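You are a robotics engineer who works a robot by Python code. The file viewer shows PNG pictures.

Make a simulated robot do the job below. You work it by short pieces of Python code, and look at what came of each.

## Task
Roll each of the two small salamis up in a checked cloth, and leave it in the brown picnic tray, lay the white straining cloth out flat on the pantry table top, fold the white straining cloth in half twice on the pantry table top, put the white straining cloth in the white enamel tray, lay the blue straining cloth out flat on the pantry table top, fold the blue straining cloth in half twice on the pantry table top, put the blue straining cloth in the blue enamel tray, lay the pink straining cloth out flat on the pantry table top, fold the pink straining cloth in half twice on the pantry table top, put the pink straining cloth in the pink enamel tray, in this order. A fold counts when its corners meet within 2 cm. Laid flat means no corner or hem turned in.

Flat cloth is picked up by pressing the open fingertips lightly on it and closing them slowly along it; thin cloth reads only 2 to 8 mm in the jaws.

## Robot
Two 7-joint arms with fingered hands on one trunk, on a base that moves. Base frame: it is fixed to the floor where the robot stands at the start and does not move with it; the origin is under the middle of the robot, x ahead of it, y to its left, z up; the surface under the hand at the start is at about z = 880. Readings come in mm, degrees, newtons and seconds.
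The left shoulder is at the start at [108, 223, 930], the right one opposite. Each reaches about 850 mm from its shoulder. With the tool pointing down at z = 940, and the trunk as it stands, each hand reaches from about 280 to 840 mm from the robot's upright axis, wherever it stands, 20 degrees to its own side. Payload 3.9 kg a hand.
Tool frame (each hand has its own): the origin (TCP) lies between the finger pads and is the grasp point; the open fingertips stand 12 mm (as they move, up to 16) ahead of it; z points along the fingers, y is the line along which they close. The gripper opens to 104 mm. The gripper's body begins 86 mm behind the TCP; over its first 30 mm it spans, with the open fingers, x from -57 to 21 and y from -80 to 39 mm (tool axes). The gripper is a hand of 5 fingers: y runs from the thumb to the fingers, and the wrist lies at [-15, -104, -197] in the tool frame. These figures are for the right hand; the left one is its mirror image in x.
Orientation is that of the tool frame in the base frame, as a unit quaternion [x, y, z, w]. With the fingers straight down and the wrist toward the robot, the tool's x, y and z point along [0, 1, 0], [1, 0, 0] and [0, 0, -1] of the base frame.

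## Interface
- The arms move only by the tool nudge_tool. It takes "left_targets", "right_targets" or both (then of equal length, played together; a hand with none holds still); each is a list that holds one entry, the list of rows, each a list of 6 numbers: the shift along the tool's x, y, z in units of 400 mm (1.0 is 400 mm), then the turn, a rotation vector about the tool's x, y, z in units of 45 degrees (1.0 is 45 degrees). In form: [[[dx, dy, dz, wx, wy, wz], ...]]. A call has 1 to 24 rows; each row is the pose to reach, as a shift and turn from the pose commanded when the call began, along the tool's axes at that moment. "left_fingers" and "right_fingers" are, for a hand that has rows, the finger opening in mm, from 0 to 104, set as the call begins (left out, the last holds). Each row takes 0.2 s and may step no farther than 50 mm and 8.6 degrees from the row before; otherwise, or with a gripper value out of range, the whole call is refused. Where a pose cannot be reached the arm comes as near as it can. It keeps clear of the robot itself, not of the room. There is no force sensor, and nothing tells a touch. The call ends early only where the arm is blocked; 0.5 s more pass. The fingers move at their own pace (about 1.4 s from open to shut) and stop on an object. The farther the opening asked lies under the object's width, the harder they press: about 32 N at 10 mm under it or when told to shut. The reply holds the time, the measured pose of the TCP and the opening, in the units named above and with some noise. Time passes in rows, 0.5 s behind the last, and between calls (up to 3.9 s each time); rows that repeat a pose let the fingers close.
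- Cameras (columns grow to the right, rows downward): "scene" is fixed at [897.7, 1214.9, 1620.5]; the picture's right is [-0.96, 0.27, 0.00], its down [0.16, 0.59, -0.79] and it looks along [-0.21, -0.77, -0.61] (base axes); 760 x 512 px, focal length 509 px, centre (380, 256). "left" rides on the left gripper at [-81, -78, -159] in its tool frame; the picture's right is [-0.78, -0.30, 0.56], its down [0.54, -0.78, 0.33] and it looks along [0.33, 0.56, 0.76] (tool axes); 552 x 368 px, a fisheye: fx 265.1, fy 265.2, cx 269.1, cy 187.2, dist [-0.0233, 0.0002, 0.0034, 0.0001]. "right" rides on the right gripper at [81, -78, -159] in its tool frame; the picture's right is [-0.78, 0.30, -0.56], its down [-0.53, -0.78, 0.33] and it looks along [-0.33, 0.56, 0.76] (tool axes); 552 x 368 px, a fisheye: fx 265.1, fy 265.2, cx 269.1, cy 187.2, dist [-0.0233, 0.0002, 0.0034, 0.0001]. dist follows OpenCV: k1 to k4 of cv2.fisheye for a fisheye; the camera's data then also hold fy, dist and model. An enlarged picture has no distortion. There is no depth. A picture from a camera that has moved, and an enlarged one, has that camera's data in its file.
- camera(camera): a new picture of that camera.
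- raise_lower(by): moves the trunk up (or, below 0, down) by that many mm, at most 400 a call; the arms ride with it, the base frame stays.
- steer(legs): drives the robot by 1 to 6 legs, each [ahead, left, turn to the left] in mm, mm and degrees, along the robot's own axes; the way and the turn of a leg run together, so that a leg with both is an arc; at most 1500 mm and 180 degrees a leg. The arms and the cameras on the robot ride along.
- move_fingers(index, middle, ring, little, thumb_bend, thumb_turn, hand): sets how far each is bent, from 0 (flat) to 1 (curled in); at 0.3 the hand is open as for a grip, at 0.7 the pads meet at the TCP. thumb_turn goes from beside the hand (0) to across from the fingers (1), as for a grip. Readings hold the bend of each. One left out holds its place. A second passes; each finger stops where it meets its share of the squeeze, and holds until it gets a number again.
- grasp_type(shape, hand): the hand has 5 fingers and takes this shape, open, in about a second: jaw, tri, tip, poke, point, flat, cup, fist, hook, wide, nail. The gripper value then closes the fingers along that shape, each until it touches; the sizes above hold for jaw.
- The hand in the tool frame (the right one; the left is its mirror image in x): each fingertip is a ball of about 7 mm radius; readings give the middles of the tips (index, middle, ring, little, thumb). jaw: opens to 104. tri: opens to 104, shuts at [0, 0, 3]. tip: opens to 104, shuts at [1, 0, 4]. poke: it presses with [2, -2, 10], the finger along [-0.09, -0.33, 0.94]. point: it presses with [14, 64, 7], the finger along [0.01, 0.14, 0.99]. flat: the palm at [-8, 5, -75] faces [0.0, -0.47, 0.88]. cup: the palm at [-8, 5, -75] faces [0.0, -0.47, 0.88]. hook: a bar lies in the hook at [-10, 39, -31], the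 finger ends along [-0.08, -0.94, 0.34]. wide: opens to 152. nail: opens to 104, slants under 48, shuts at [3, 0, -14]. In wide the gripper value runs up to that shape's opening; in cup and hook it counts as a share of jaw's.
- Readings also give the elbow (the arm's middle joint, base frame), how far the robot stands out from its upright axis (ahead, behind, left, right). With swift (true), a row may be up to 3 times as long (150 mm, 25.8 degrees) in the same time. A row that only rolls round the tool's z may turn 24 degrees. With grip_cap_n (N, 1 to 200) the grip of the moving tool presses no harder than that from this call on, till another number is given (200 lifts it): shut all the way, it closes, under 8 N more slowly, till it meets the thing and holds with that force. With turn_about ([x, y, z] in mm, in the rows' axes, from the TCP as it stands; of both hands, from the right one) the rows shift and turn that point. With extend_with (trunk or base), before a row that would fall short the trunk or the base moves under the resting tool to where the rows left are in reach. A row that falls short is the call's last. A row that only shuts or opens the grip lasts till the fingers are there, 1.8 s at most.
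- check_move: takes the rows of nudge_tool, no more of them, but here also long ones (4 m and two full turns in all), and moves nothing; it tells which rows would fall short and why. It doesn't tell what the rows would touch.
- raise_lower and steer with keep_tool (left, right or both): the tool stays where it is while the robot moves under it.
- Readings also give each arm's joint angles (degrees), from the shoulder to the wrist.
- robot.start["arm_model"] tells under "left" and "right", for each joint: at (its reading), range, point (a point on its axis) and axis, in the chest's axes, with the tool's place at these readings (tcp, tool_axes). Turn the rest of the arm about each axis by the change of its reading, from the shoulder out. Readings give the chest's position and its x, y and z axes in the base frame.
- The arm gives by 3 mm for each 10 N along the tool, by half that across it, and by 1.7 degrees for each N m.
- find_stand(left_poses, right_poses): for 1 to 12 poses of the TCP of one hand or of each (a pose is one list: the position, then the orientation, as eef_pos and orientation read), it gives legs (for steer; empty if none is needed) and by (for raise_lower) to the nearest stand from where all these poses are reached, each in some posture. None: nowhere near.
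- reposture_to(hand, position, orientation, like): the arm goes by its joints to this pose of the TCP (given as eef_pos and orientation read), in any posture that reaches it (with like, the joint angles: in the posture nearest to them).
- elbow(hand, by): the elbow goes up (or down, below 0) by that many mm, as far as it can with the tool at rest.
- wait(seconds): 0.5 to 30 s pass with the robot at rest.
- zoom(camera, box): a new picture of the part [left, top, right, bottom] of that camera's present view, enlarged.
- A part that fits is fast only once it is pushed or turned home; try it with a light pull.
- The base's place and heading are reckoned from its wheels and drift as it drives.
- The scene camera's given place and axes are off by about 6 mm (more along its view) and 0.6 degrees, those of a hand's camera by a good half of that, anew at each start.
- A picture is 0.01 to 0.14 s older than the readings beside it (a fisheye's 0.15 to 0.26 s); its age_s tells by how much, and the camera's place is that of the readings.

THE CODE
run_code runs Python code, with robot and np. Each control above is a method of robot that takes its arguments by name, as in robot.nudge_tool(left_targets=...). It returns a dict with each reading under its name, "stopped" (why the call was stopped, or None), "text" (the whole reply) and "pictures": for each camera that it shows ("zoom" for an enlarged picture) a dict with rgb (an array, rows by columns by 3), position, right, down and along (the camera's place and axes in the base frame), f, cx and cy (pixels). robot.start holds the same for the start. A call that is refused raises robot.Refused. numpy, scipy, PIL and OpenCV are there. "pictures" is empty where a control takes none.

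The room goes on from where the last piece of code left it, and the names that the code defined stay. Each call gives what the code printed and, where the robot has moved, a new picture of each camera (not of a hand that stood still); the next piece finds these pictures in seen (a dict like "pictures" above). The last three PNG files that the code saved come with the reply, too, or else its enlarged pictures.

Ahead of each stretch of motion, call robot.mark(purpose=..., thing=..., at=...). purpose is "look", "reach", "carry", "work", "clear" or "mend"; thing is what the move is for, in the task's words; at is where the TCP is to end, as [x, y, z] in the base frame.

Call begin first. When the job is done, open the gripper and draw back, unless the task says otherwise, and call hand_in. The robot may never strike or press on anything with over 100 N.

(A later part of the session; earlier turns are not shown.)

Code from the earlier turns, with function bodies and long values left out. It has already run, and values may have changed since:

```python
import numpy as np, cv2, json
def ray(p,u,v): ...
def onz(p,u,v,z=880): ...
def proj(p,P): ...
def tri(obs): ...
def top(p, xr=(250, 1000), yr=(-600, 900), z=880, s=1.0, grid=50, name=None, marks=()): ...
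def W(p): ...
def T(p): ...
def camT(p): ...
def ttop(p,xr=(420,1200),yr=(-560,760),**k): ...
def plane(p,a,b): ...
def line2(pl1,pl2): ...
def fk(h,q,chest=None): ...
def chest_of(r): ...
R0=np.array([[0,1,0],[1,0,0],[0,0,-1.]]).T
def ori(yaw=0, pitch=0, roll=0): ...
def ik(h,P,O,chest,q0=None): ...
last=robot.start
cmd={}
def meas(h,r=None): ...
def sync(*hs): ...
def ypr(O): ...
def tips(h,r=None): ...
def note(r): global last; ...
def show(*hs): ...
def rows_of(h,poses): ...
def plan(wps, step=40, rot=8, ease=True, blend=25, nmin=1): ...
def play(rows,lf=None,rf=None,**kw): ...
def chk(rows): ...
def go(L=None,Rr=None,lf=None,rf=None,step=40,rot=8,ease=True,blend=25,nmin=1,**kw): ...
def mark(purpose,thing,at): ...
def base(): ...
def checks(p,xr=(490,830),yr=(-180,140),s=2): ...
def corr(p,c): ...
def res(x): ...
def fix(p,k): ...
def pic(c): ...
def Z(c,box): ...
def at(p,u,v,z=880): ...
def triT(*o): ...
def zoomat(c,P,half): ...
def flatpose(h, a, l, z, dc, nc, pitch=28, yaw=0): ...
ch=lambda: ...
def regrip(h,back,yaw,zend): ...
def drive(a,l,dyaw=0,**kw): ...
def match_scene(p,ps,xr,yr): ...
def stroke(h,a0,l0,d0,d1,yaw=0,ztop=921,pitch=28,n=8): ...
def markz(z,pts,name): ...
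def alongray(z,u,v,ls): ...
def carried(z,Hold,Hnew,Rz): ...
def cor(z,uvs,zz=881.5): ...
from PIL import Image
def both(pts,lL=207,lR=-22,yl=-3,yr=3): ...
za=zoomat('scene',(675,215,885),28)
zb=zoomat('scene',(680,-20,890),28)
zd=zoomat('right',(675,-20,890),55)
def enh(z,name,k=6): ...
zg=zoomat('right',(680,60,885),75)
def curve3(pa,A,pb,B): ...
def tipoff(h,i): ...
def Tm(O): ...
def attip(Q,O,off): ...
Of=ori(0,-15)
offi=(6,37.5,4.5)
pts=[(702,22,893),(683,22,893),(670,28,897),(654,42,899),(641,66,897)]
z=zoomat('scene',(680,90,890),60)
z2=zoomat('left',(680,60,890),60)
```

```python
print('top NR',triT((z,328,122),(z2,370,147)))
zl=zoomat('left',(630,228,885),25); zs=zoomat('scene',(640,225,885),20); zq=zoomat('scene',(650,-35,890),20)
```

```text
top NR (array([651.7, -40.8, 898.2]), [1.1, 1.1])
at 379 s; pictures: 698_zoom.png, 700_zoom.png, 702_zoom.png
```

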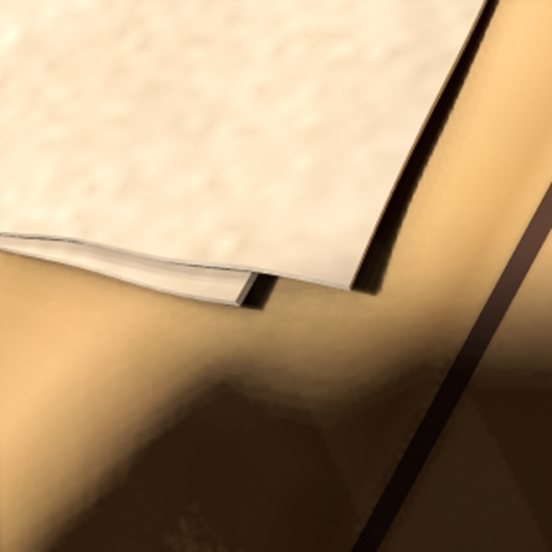

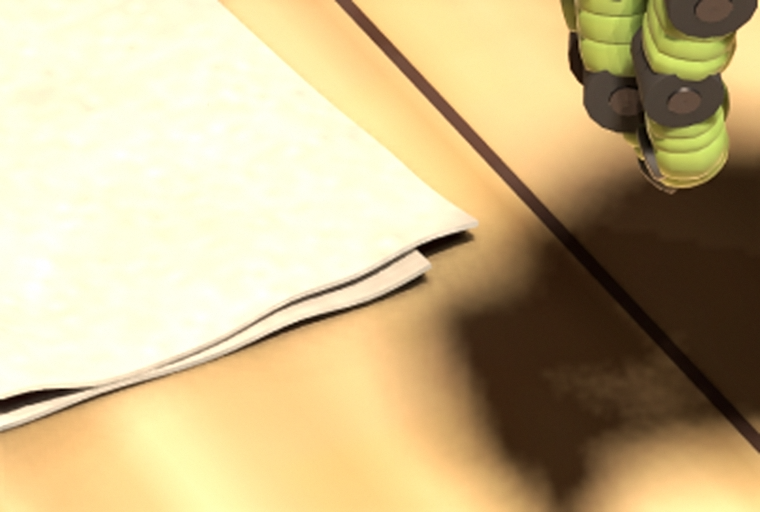

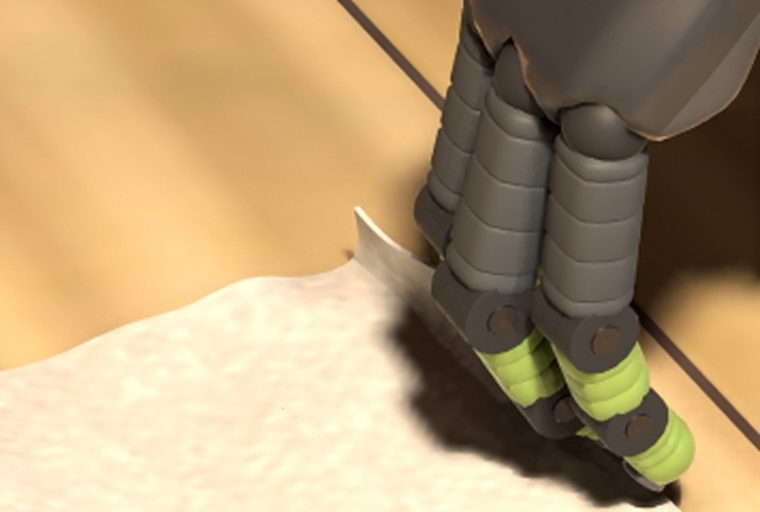

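```python
pts=[(662,35,899),(668,-16,896),(662,-18,893),(651,-18,892),(648,-18,888)]
mark('mend','white straining cloth',attip(pts[-1],Of,offi)[0])
go(Rr=[attip(q,Of,offi) for q in pts],step=14,blend=3)
print(tips('right').round(1))
mark('reach','white straining cloth',(700,120,975))
go(Rr=[attip((646,-18,915),Of,offi),((670,60,975),ori(35,0))],step=40,blend=15,rf=40)
show('right')
z=zoomat('scene',(680,90,890),60)
zq=zoomat('scene',(650,-35,890),20)
```

```text
[[648.2 -20.5 889.3]
 [647.5 -37.4 890.2]
 [649.2 -53.3 892.1]
 [655.3 -68.4 904.3]
 [575.4 -26.5 910.5]]
right P [668.1  58.6 976.2] ypr [35.8 -0.3 -0.1] err [-1.9 -1.4  1.2] w 40.3 elb [ 545. -309. 1223.] q [94, 27, -100, 112, 57, -59, 61]
at 383 s; pictures: scene, right, 706_zoom.png, 708_zoom.png
```

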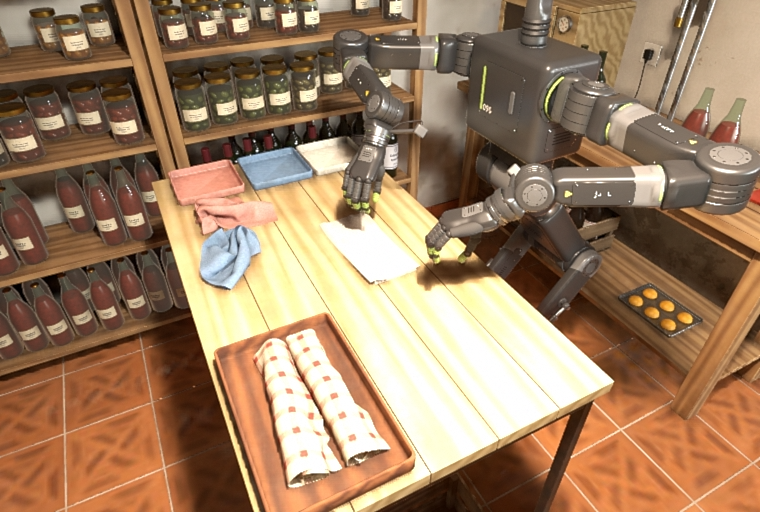

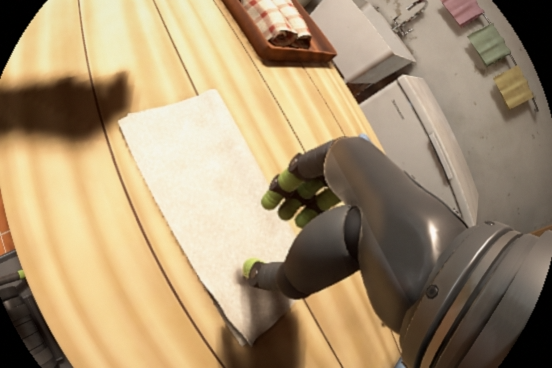

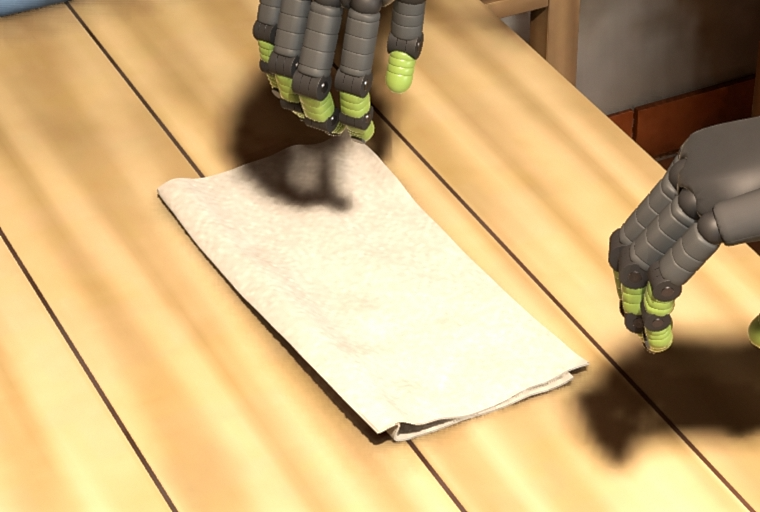

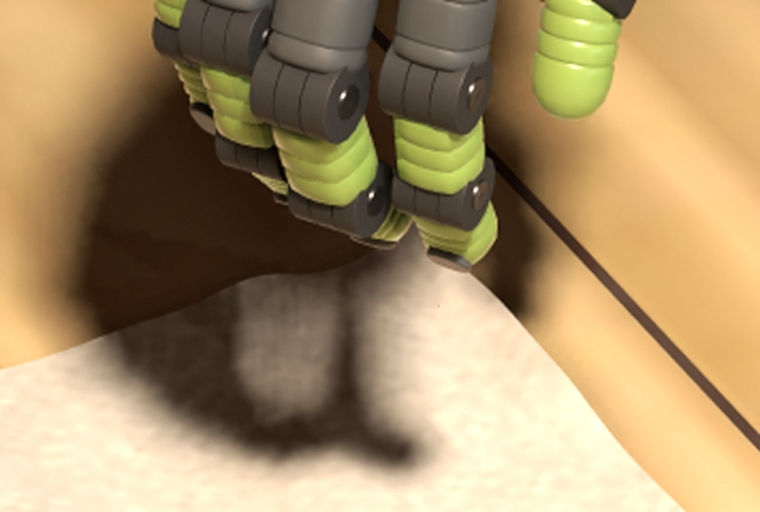

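```python
z2=zoomat('left',(640,-40,885),22)
z3=zoomat('right',(640,-40,885),35)
ttop(pic('right'),xr=(560,860),yr=(-120,300),z=883,s=2,name='tr.png')
Image.fromarray(z2['rgb']).save('a.png'); Image.fromarray(z3['rgb']).save('b.png')
print(triT((zl,349,289),(zs,478,223)),triT((zl,238,304),(zs,431,265)))
```

```text
(array([619.2, 225.4, 884.6]), [0.7, 0.7]) (array([632.6, 231.6, 884.1]), [0.8, 0.8])
at 383 s; pictures: tr.png, a.png, b.png
```

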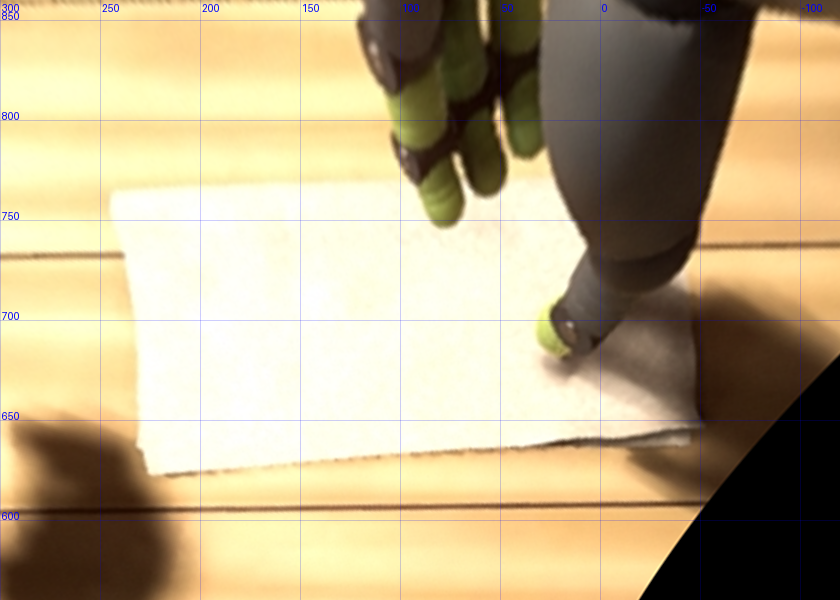

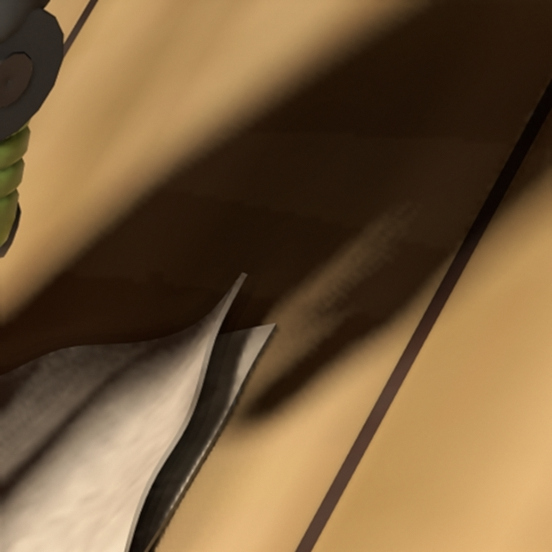

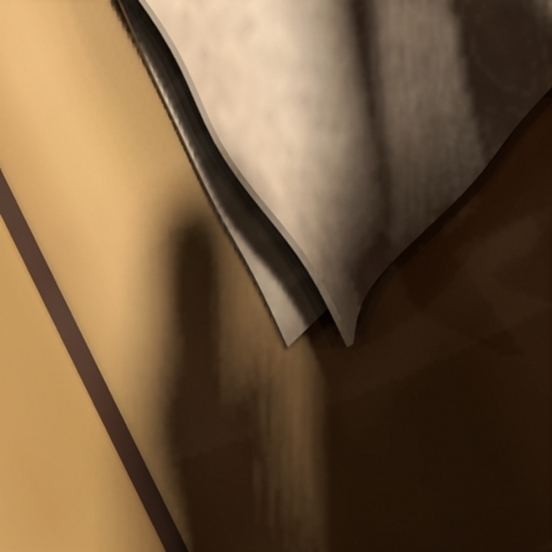

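```python
A=triT((z2,245,273),(z3,351,346)); B=triT((z2,275,324),(z3,288,347)); print(A,B,np.linalg.norm(A[0]-B[0]))
print(last['left joint angles'] if 'left joint angles' in last else list(last.keys()))
for P,O in [((700,200,892),ori(90,0)),((700,90,1000),ori(90,0)),((700,0,925),ori(90,25))]:
    print(chk(plan({'right':[(P,O)]},40,8))[:200])
```

```text
(array([645., -53., 885.]), [1.4, 1.4]) (array([639.3, -51.1, 872.9]), [1.3, 1.3]) 13.509626197641483
['stopped', 'text', 't', 'left_eef_pos', 'left_orientation', 'left_gripper_width', 'left_shape', 'left_bend', 'left_fingertips', 'left_joint angles', 'left_elbow', 'right_eef_pos', 'right_orientation', 'right_gripper_width', 'right_shape', 'right_bend', 'right_fingertips', 'right_joint angles', 'right_elbow', "right joints allow a turn about the tool's z of", 'trunk travel left (down, up)', 'robot x, y, heading', 'stands out', 'chest position', 'chest axes', 'pictures']
every row is in reach
right fingertips at the last pose, as now bent (base frame): [[631.0, 358.0, 888.0], [648.0, 361.0, 888.0], [663.0, 366.0, 891.0], [677.0, 371.0, 904.0], [649.0, 305.0, 889.0]]
every row is in reach
right fingertips at the last pose, as now bent (base frame): [[655.0, 251.0, 996.0], [671.0, 254.0, 996.0], [687.0, 259.0, 999.0], [701.0, 264.0, 1012.0], [672.0, 198.0, 997.0]]
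every row is in reach
right fingertips at the last pose, as now bent (base frame): [[674.0, 162.0, 933.0], [690.0, 165.0, 933.0], [706.0, 168.0, 936.0], [721.0, 168.0, 949.0], [690.0, 114.0, 911.0]]
at 383 s; pictures: scene
```

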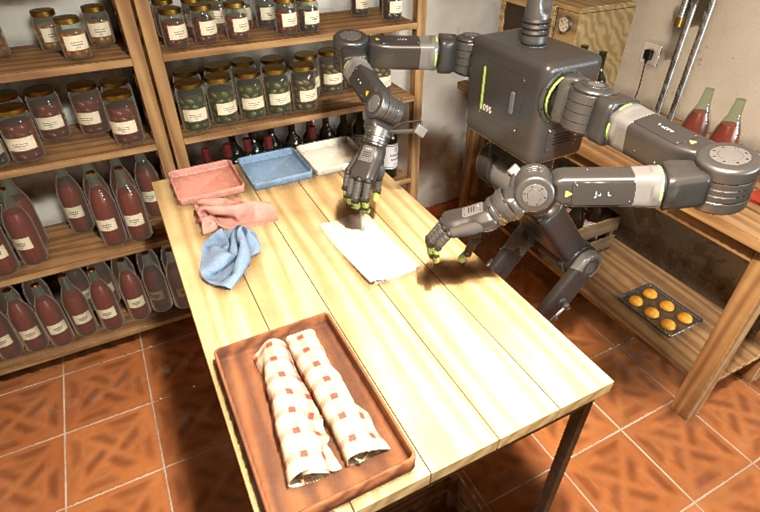

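```python
mark('reach','white straining cloth',(700,199,891))
go(Rr=[((701,190,935),ori(90,-1)),((701,199,908),ori(90,-1)),((701,199,891),ori(90,-1))],rf=42,step=30,rot=8,blend=10)
show('right'); print(tips('right').round(1))
z=zoomat('scene',(700,200,890),40)
z2=zoomat('left',(690,200,890),55)
z3=zoomat('right',(700,200,885),80)
```

```text
right P [698.4 199.2 893.7] ypr [90.3 -0.7  0.3] err [-2.6  0.2  2.7] w 41.6 elb [ 565. -162. 1142.] q [79, 0, -94, 63, 102, -50, -36]
[[693.2 227.7 889.6]
 [709.3 227.2 890.1]
 [725.4 227.5 892.2]
 [740.1 231.1 905.4]
 [698.3 171.3 890.6]]
at 386 s; pictures: scene, right, 721_zoom.png, 723_zoom.png, 725_zoom.png
```

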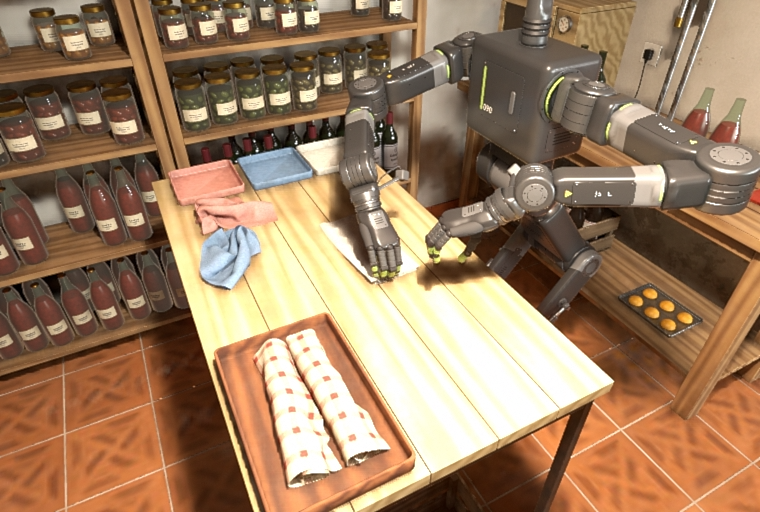

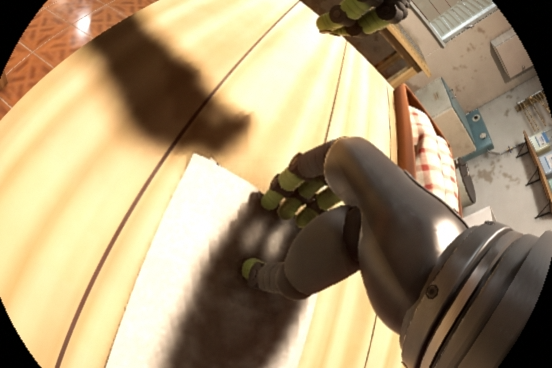

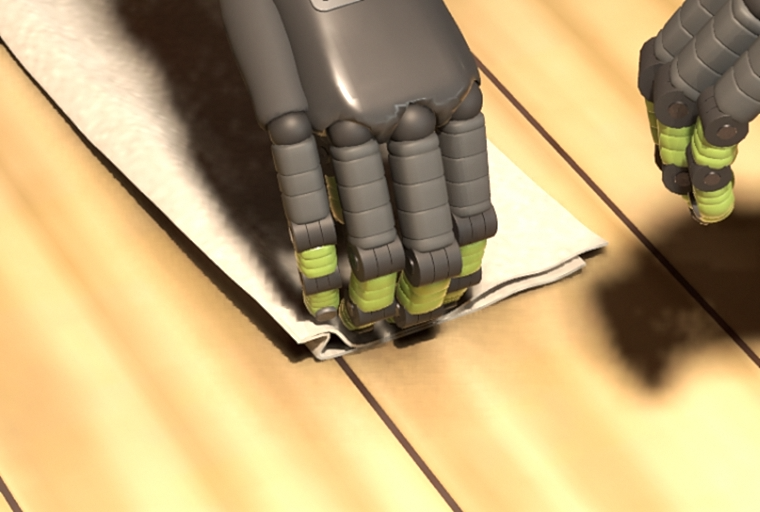

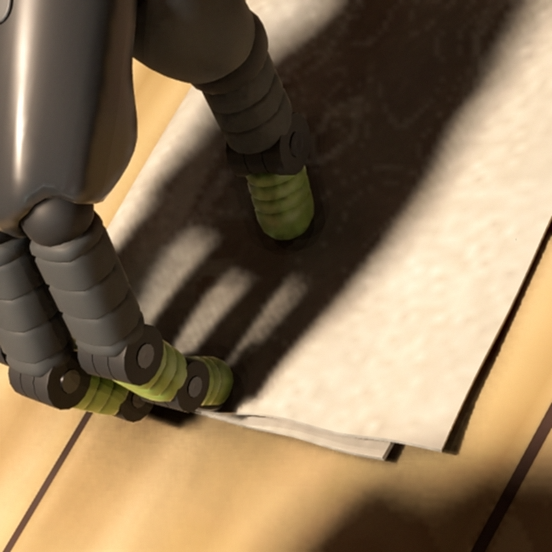

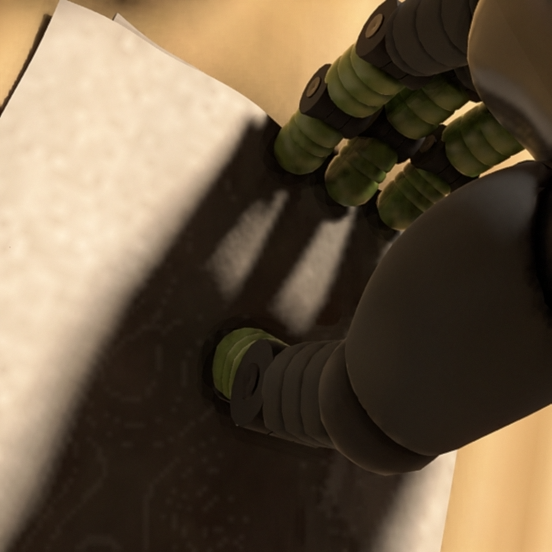

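```python
mark('work','white straining cloth',(700,199,891))
go(Rr=[cmd['right']],rf=14,nmin=3,grip_cap_n=13)
show('right')
z=zoomat('scene',(700,200,890),40)
z2=zoomat('left',(670,200,890),55)
z3=zoomat('right',(680,200,885),80)
```

```text
right P [697.7 198.6 891.8] ypr [90.3 -0.7  0.3] err [-3.3 -0.4  0.8] w 18.2 elb [ 565. -162. 1142.] q [79, 0, -94, 63, 102, -49, -35]
at 387 s; pictures: scene, right, 729_zoom.png, 731_zoom.png, 733_zoom.png
```

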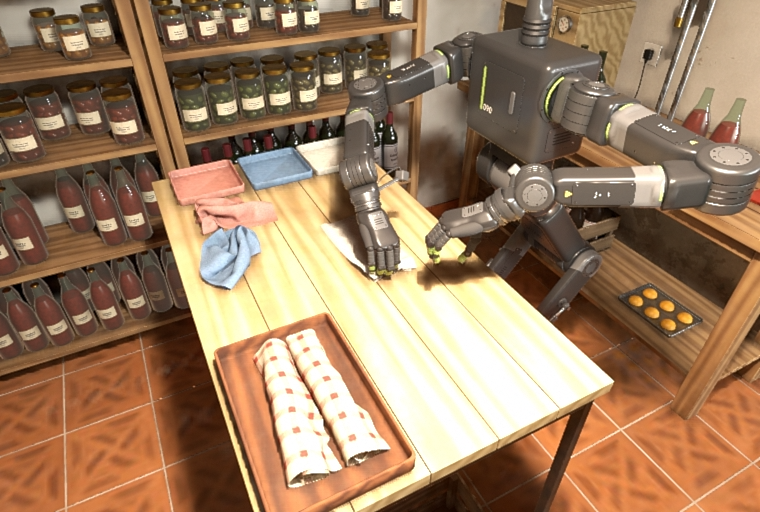

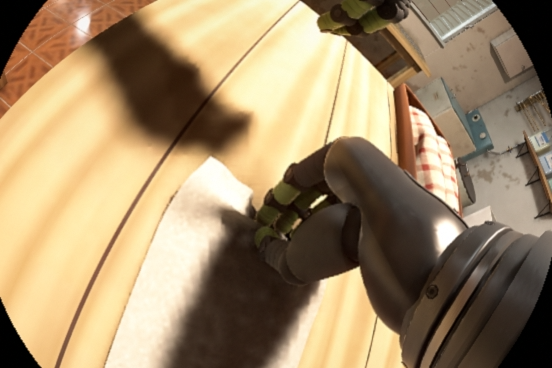

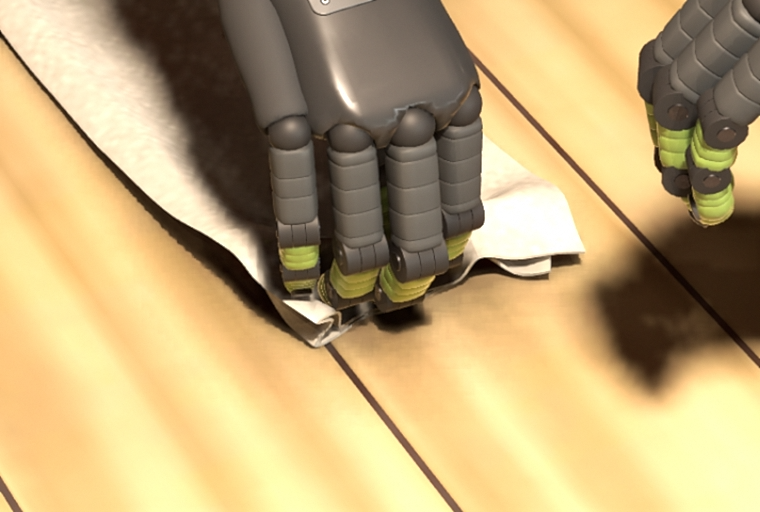

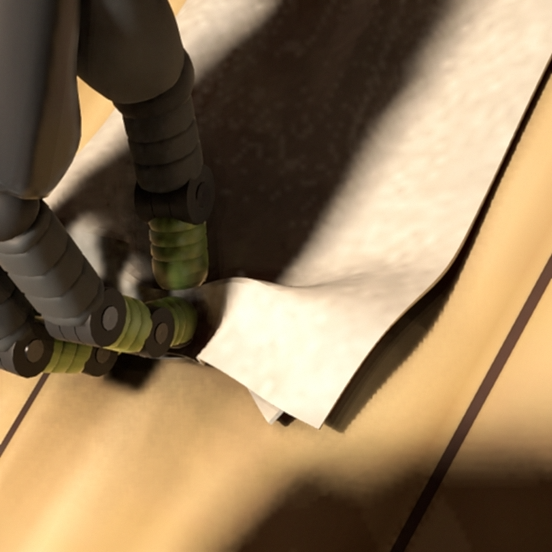

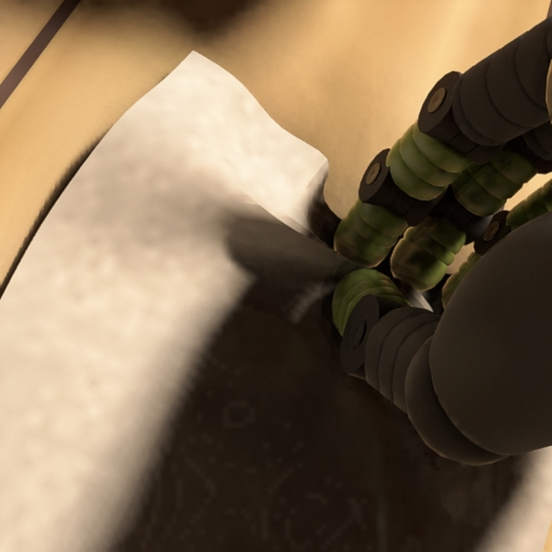

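```python
go(Rr=[cmd['right']],rf=0,nmin=3,grip_cap_n=14)
show('right')
mark('work','white straining cloth',(701,185,945))
go(Rr=[((701,198,912),ori(90,0)),((702,186,945),ori(90,3))],step=15,blend=8)
show('right')
z=zoomat('scene',(700,190,915),45)
z2=zoomat('left',(680,190,915),65)
z3=zoomat('right',(680,180,930),100)
```

```text
right P [698.2 198.8 893. ] ypr [90.3 -0.7  0.3] err [-2.8 -0.2  2. ] w 11.5 elb [ 565. -162. 1142.] q [79, 0, -94, 63, 102, -50, -35]
right P [699.7 184.  944.6] ypr [90.8  2.7  0.4] err [-2.3 -2.  -0.4] w 7.3 elb [ 569. -196. 1164.] q [83, 6, -91, 70, 104, -51, -34]
at 390 s; pictures: scene, right, 738_zoom.png, 740_zoom.png, 742_zoom.png
```

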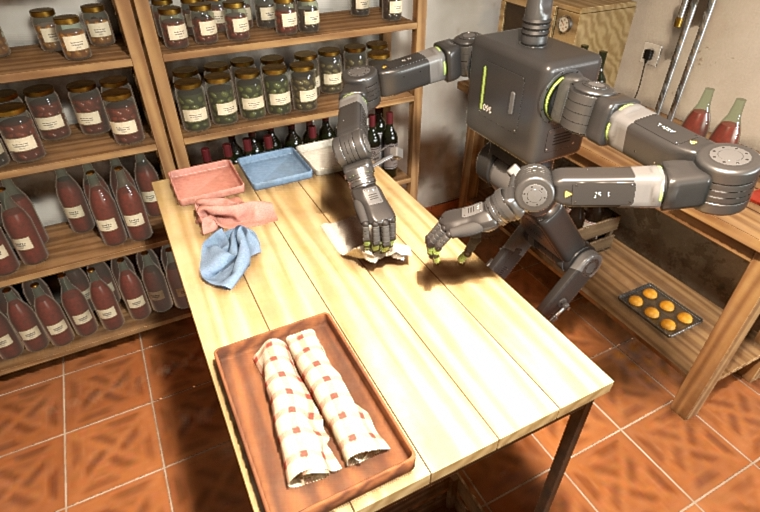

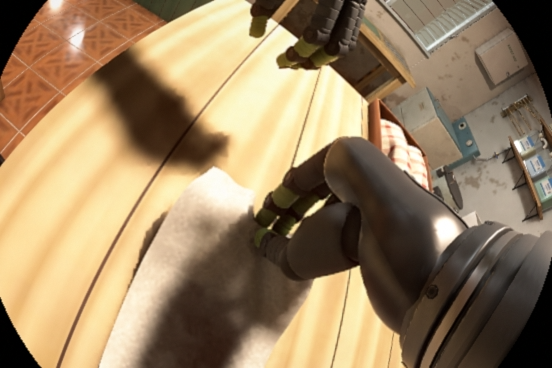

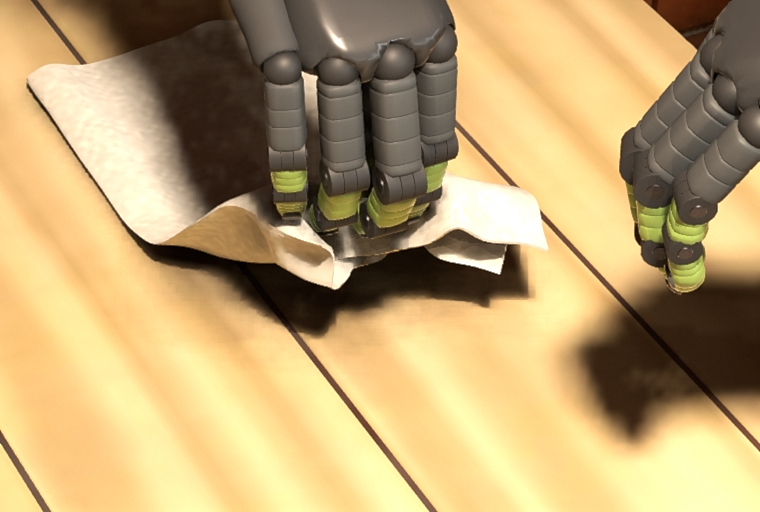

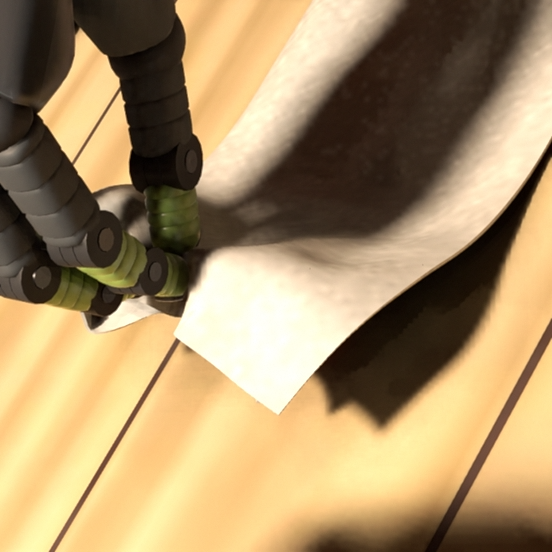

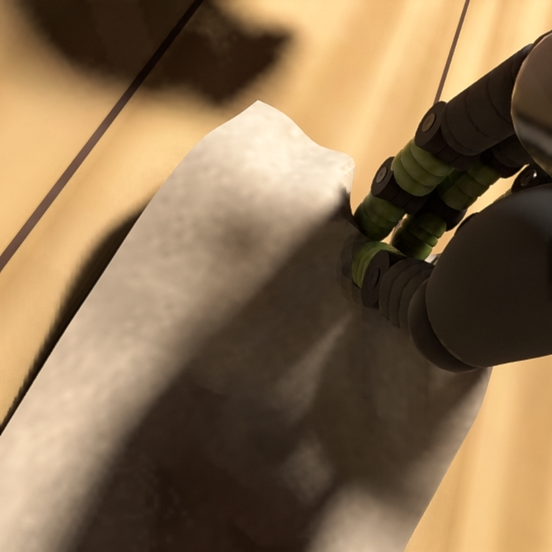

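```python
rows=plan({'right':[((704,150,975),ori(90,15)),((707,95,982),ori(90,35)),((711,40,962),ori(90,48))]},20,6,True,12)
print(chk(rows)[:300]); print(chk(plan({'right':[((712,-10,925),ori(90,50))]}))[:300])
mark('work','white straining cloth',(711,40,962))
play(rows); show('right')
z=zoomat('scene',(700,60,915),55)
z2=zoomat('left',(690,60,915),60)
```

```text
every row is in reach
right fingertips at the last pose, as now bent (base frame): [[680.0, 188.0, 968.0], [696.0, 191.0, 968.0], [713.0, 189.0, 967.0], [729.0, 184.0, 976.0], [688.0, 177.0, 959.0]]
every row is in reach
right fingertips at the last pose, as now bent (base frame): [[692.0, 139.0, 931.0], [707.0, 142.0, 931.0], [724.0, 140.0, 930.0], [741.0, 135.0, 939.0], [699.0, 128.0, 922.0]]
right P [709.1  38.  962.1] ypr [90.8 47.9  0.3] err [-1.9 -2.   0.1] w 5.9 elb [ 469. -338. 1029.] q [50, 31, -56, 77, 138, -56, -86]
at 392 s; pictures: scene, right, 748_zoom.png, 750_zoom.png
```

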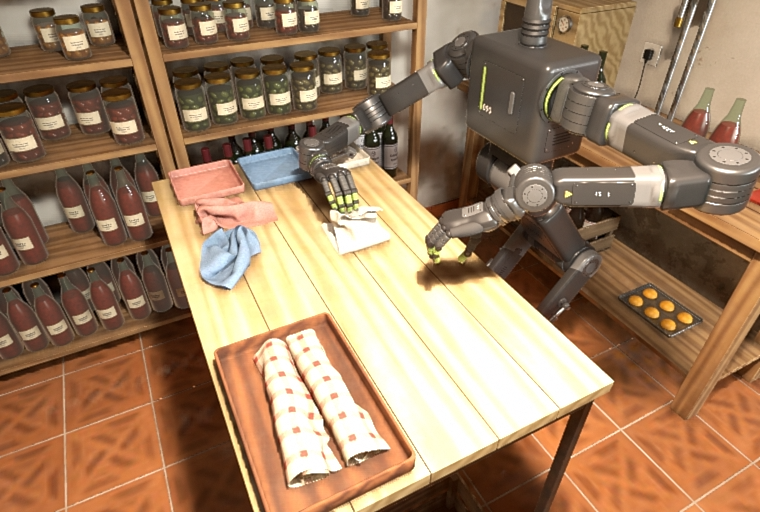

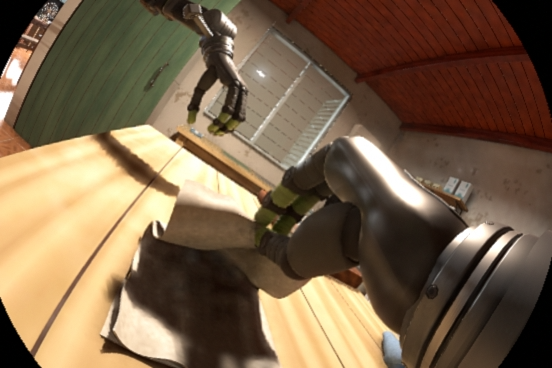

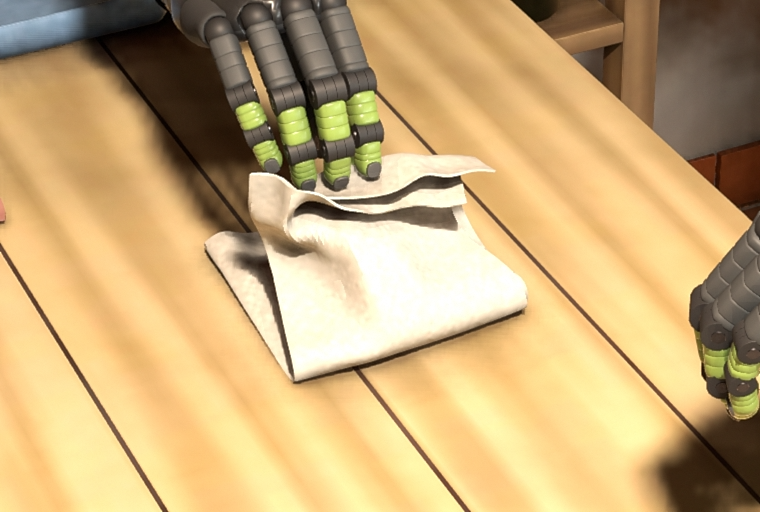

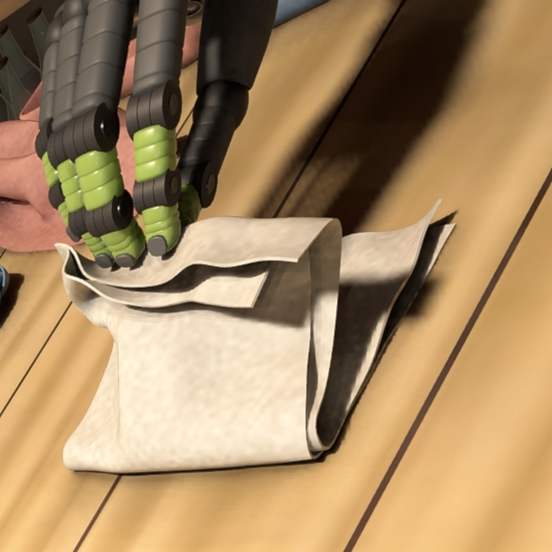

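```python
print('fold near',triT((z,527,300),(z2,320,455)),'fold far',triT((z,295,372),(z2,66,460)))
print(cor(z,[(523,313),(297,380),(205,246)],882))
print('inner tail corner',triT((z,495,171),(z2,297,261)),'outer tail corner',triT((z,465,204),(z2,256,306)),'fold-side tail',triT((z,250,173),(z2,57,245)))
print('apex near',triT((z,470,156),(z2,333,219)))
zr=zoomat('right',(690,0,885),110)
```

```text
fold near (array([631.3,  98.3, 886.7]), [2.1, 2.1]) fold far (array([767.1, 100.7, 887.6]), [1.1, 1.1])
[[635.   98.9]
 [766.   98.9]
 [762.8 -37.4]]
inner tail corner (array([637.5,  71.1, 955. ]), [1.1, 1.1]) outer tail corner (array([655.9,  72.9, 940.9]), [1.1, 1.1]) fold-side tail (array([762.2,  41.6, 971.3]), [2.2, 2.2])
apex near (array([638.1,  43.1, 948.8]), [1.2, 1.2])
at 392 s; pictures: 753_zoom.png
```

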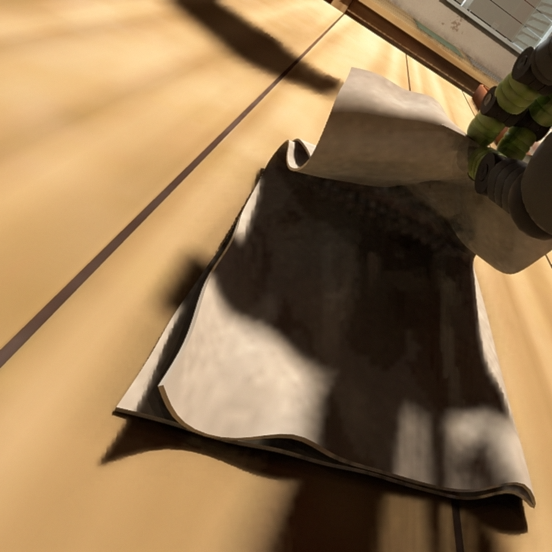

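```python
mark('work','white straining cloth',(712,6,949))
go(Rr=[((712,6,949),ori(90,52))],step=14)
show('right')
z=zoomat('scene',(700,50,905),50)
z2=zoomat('left',(690,50,905),55)
```

```text
right P [711.5   3.1 948.8] ypr [90.7 51.9  0.2] err [-0.5 -2.9 -0.2] w 5.9 elb [ 454. -345. 1016.] q [46, 32, -51, 72, 142, -63, -92]
at 394 s; pictures: scene, right, 756_zoom.png, 758_zoom.png
```

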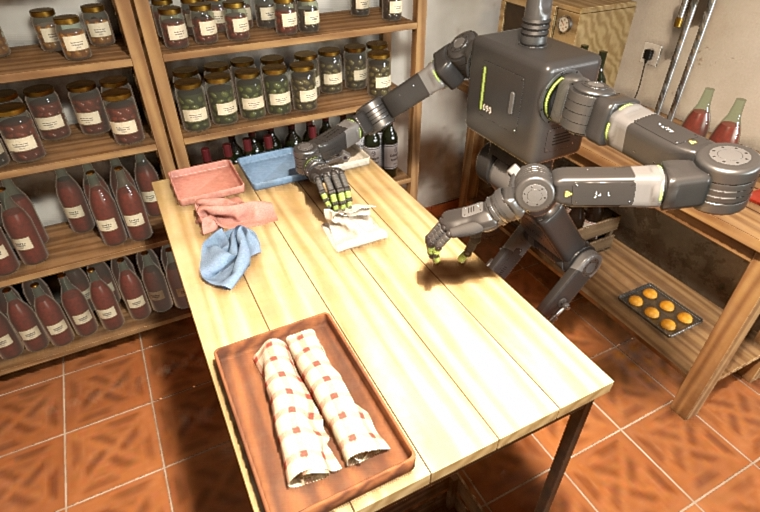

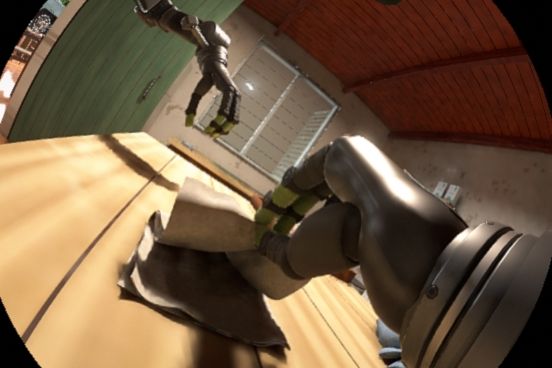

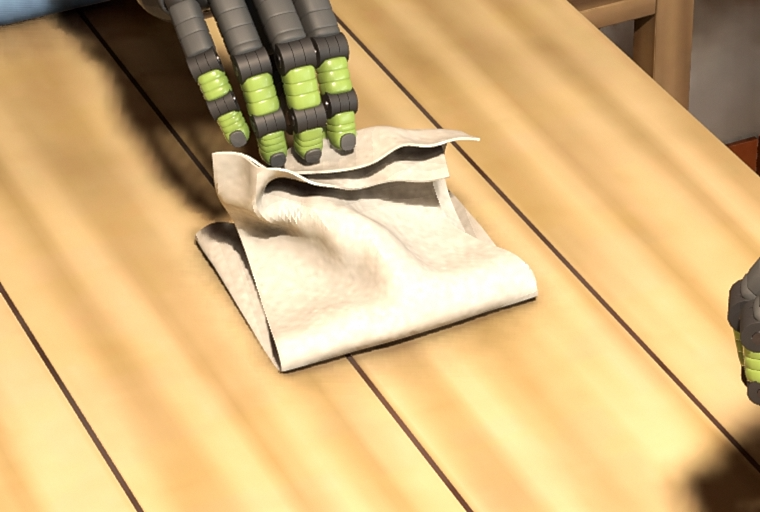

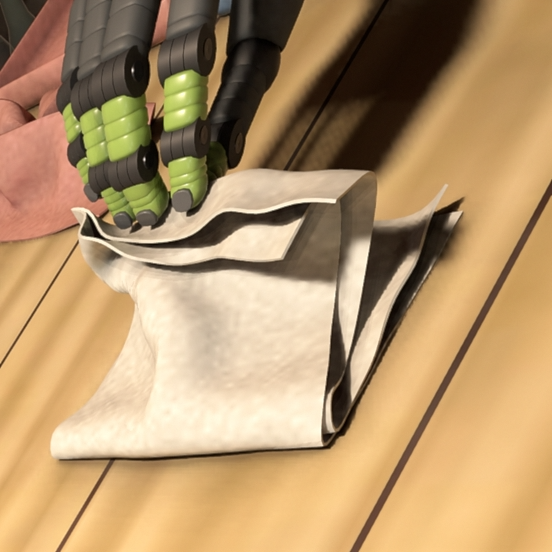

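```python
print(cor(z,[(534,298),(283,371),(196,238)],882))
print('fold near',triT((z,535,280),(z2,326,435)),'fold far',triT((z,280,362),(z2,52,440)))
print('inner tail corner',triT((z,480,139),(z2,336,201)),'outer tail corner',triT((z,448,178),(z2,285,259)),'fold-side tail',triT((z,213,152),(z2,73,209)))
print('apex near',triT((z,450,130),(z2,374,173)), 'base corners', cor(z2,[(461,210)],882))
```

```text
[[634.5  85.9]
 [767.3  85.4]
 [762.6 -37.6]]
fold near (array([632.4,  85.2, 888.7]), [2.7, 2.7]) fold far (array([768.1,  83.8, 887.4]), [0.8, 0.8])
inner tail corner (array([639. ,  36.8, 945.9]), [1.0, 1.0]) outer tail corner (array([658.2,  40.6, 931.1]), [1.1, 1.1]) fold-side tail (array([765.5,   7.2, 956.4]), [2.1, 2.1])
apex near (array([640.6,   6.9, 934. ]), [1.9, 1.9]) base corners [[632.  -32.5]]
at 394 s; pictures: none, as the robot has not moved
```

```python
mark('clear','white straining cloth',(712,-30,990))
go(Rr=[((712,8,948),ori(90,52))],rf=36,nmin=1)
go(Rr=[((712,-14,962),ori(90,48)),((712,-25,995),ori(85,30))],step=18,rot=7,blend=8)
show('right')
z=zoomat('scene',(700,30,895),45)
z2=zoomat('left',(690,30,895),50)
```

```text
right P [711.5 -27.1 995.2] ypr [85.6 30.   0.2] err [-0.5 -2.1  0.2] w 34.9 elb [ 464. -397. 1093.] q [62, 43, -63, 89, 125, -53, -64]
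at 396 s; pictures: scene, right, 763_zoom.png, 765_zoom.png
```

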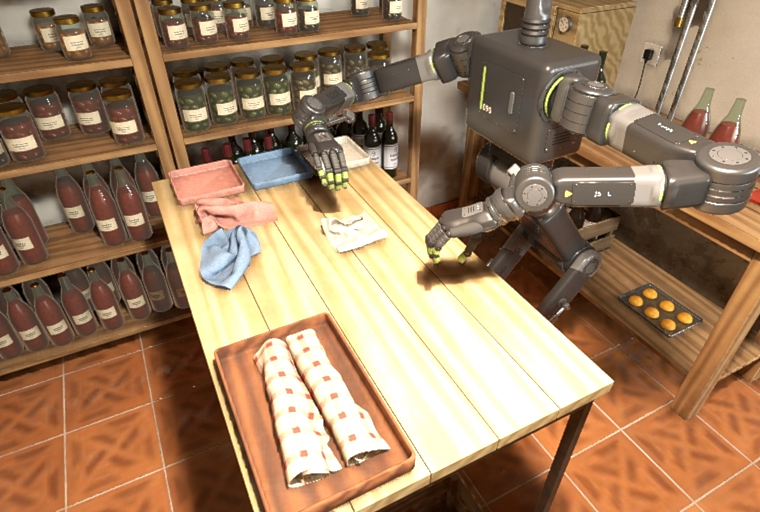

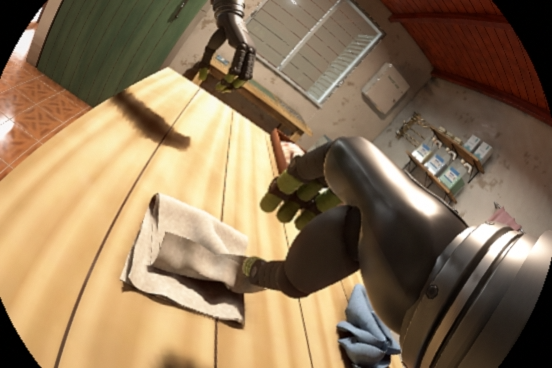

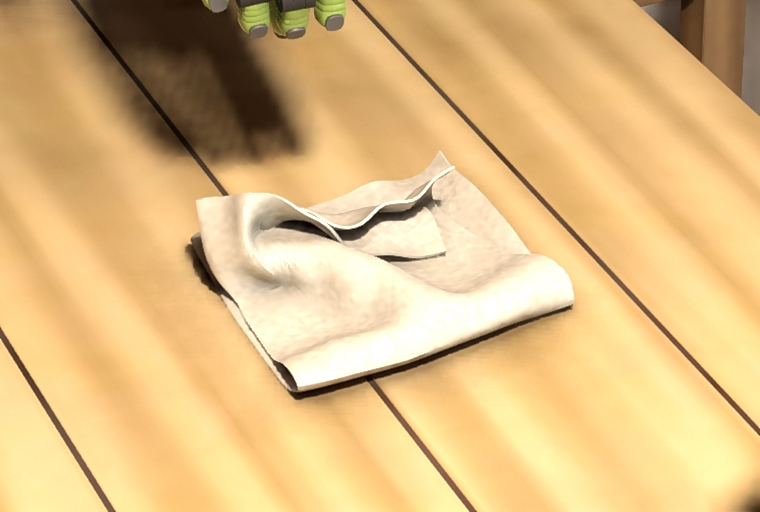

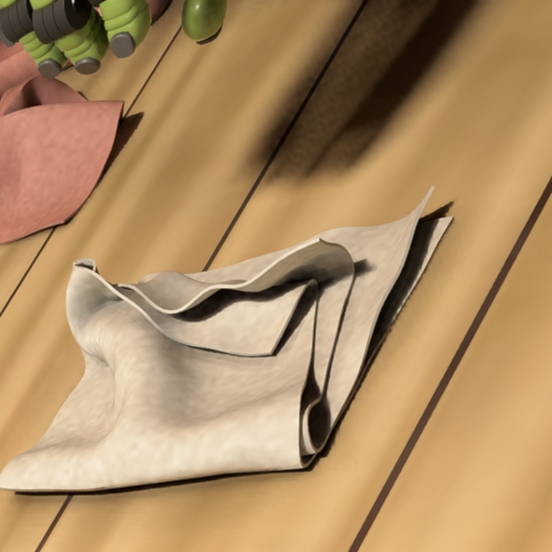

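```python
for n,a,b in [('outer corner',(444,253),(273,355)),('inner corner',(455,167),(320,238)),('outer apex',(428,207),(315,281)),('foldside corner',(197,200),(75,263)),('outer hem mid',(345,243),(172,343)),('base top corner',(440,151),(432,186))]:
    print(n,triT((z,*a),(z2,*b)))
print(curve3(z,[(420,257),(390,256),(360,250),(335,235),(310,215),(285,200),(260,193),(230,196)],z2,[(273,355),(230,353),(190,346),(165,333),(140,308),(110,287),(95,275),(75,263)]).round(1))
zr=zoomat('right',(700,10,890),90)
print(cor(z,[(573,305),(297,394),(192,243)],882))
```

```text
outer corner (array([668.9,  30.9, 886.1]), [1.4, 1.4])
inner corner (array([653.9,  11.5, 916.9]), [0.8, 0.8])
outer apex (array([663.6,   2.7, 893.3]), [0.8, 0.8])
foldside corner (array([769.6,  -7.4, 920.9]), [2.1, 2.1])
outer hem mid (array([712.6,  23.6, 897.1]), [4.3, 4.3])
base top corner (array([638.8, -37.1, 893.6]), [1.0, 1.0])
[[6.836e+02 3.630e+01 8.934e+02 0.000e+00]
 [6.975e+02 3.490e+01 8.973e+02 0.000e+00]
 [7.098e+02 3.040e+01 9.015e+02 0.000e+00]
 [7.194e+02 2.590e+01 9.098e+02 1.000e-01]
 [7.301e+02 2.450e+01 9.225e+02 0.000e+00]
 [7.401e+02 2.170e+01 9.316e+02 0.000e+00]
 [7.494e+02 1.660e+01 9.344e+02 5.000e-01]
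 [7.589e+02 5.200e+00 9.280e+02 1.300e+00]]
[[632.6  85.4]
 [766.6  90.6]
 [764.3 -35.8]]
at 396 s; pictures: 768_zoom.png
```

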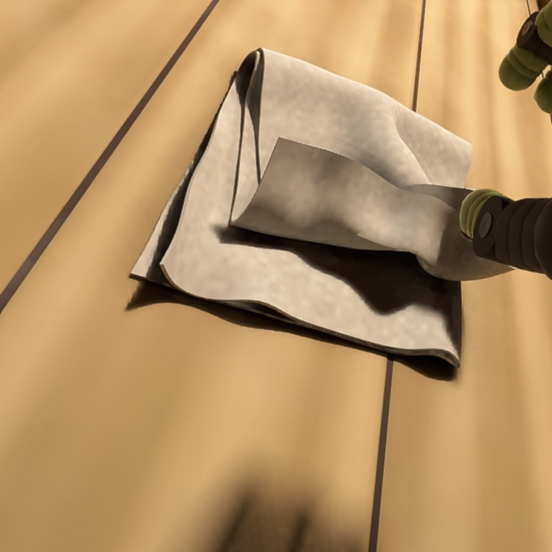

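```python
Og=ori(90,-14); offi=(6,42.5,4.5)
pts=[(712,62,950),(712,58,903),(712,48,900),(711,22,899),(708,0,899),(704,-22,897)]
W_=[attip(q,Og,offi) for q in pts]
mark('mend','white straining cloth',W_[-1][0])
go(Rr=W_[:2],rf=70,step=30,blend=8)
print(tips('right').round(1))
z0=zoomat('left',(700,30,895),50)
```

```text
[[709.1  56.  901.4]
 [727.   56.1 901.3]
 [743.3  58.  903.6]
 [758.   62.3 916.9]
 [715.8 -26.2 922.8]]
at 399 s; pictures: scene, right, 771_zoom.png
```

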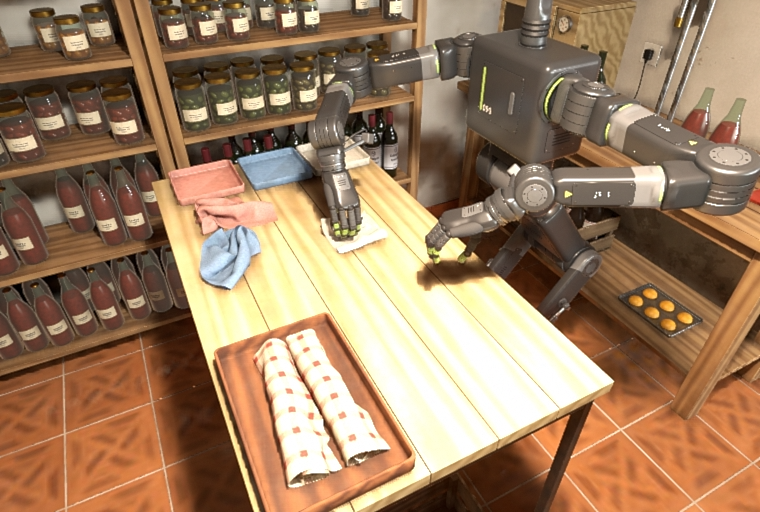

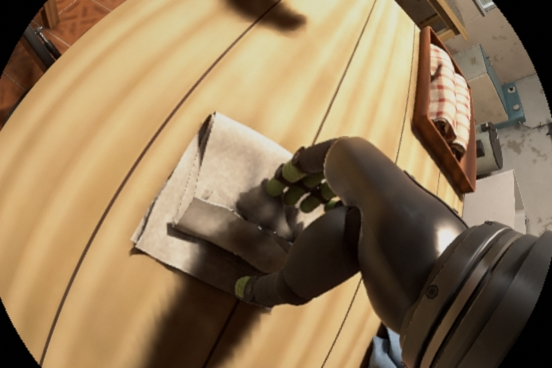

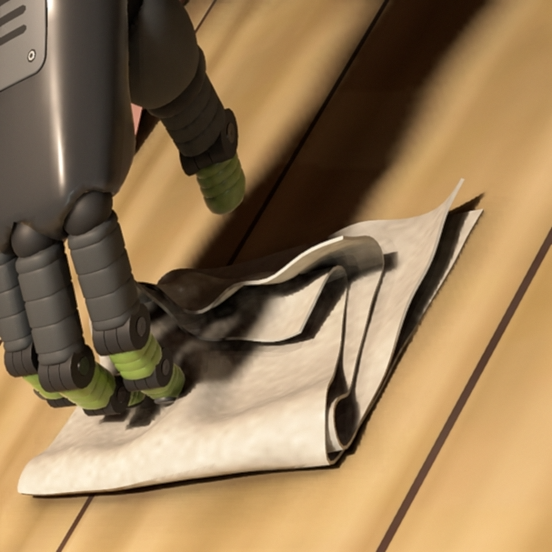

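```python
pts=[(714,50,898.5),(714,28,898.5),(711,6,899.5),(706,-14,899)]
go(Rr=[attip(q,Og,offi) for q in pts],step=9,blend=4)
print(tips('right').round(1))
z=zoomat('scene',(700,20,895),45)
z2=zoomat('left',(690,20,895),50)
zr=zoomat('right',(690,0,890),100)
```

```text
[[705.2 -16.1 900.2]
 [723.1 -16.  900.2]
 [739.4 -14.1 902.6]
 [754.1  -9.8 915.9]
 [711.8 -98.3 921.5]]
at 401 s; pictures: scene, right, 775_zoom.png, 777_zoom.png, 779_zoom.png
```

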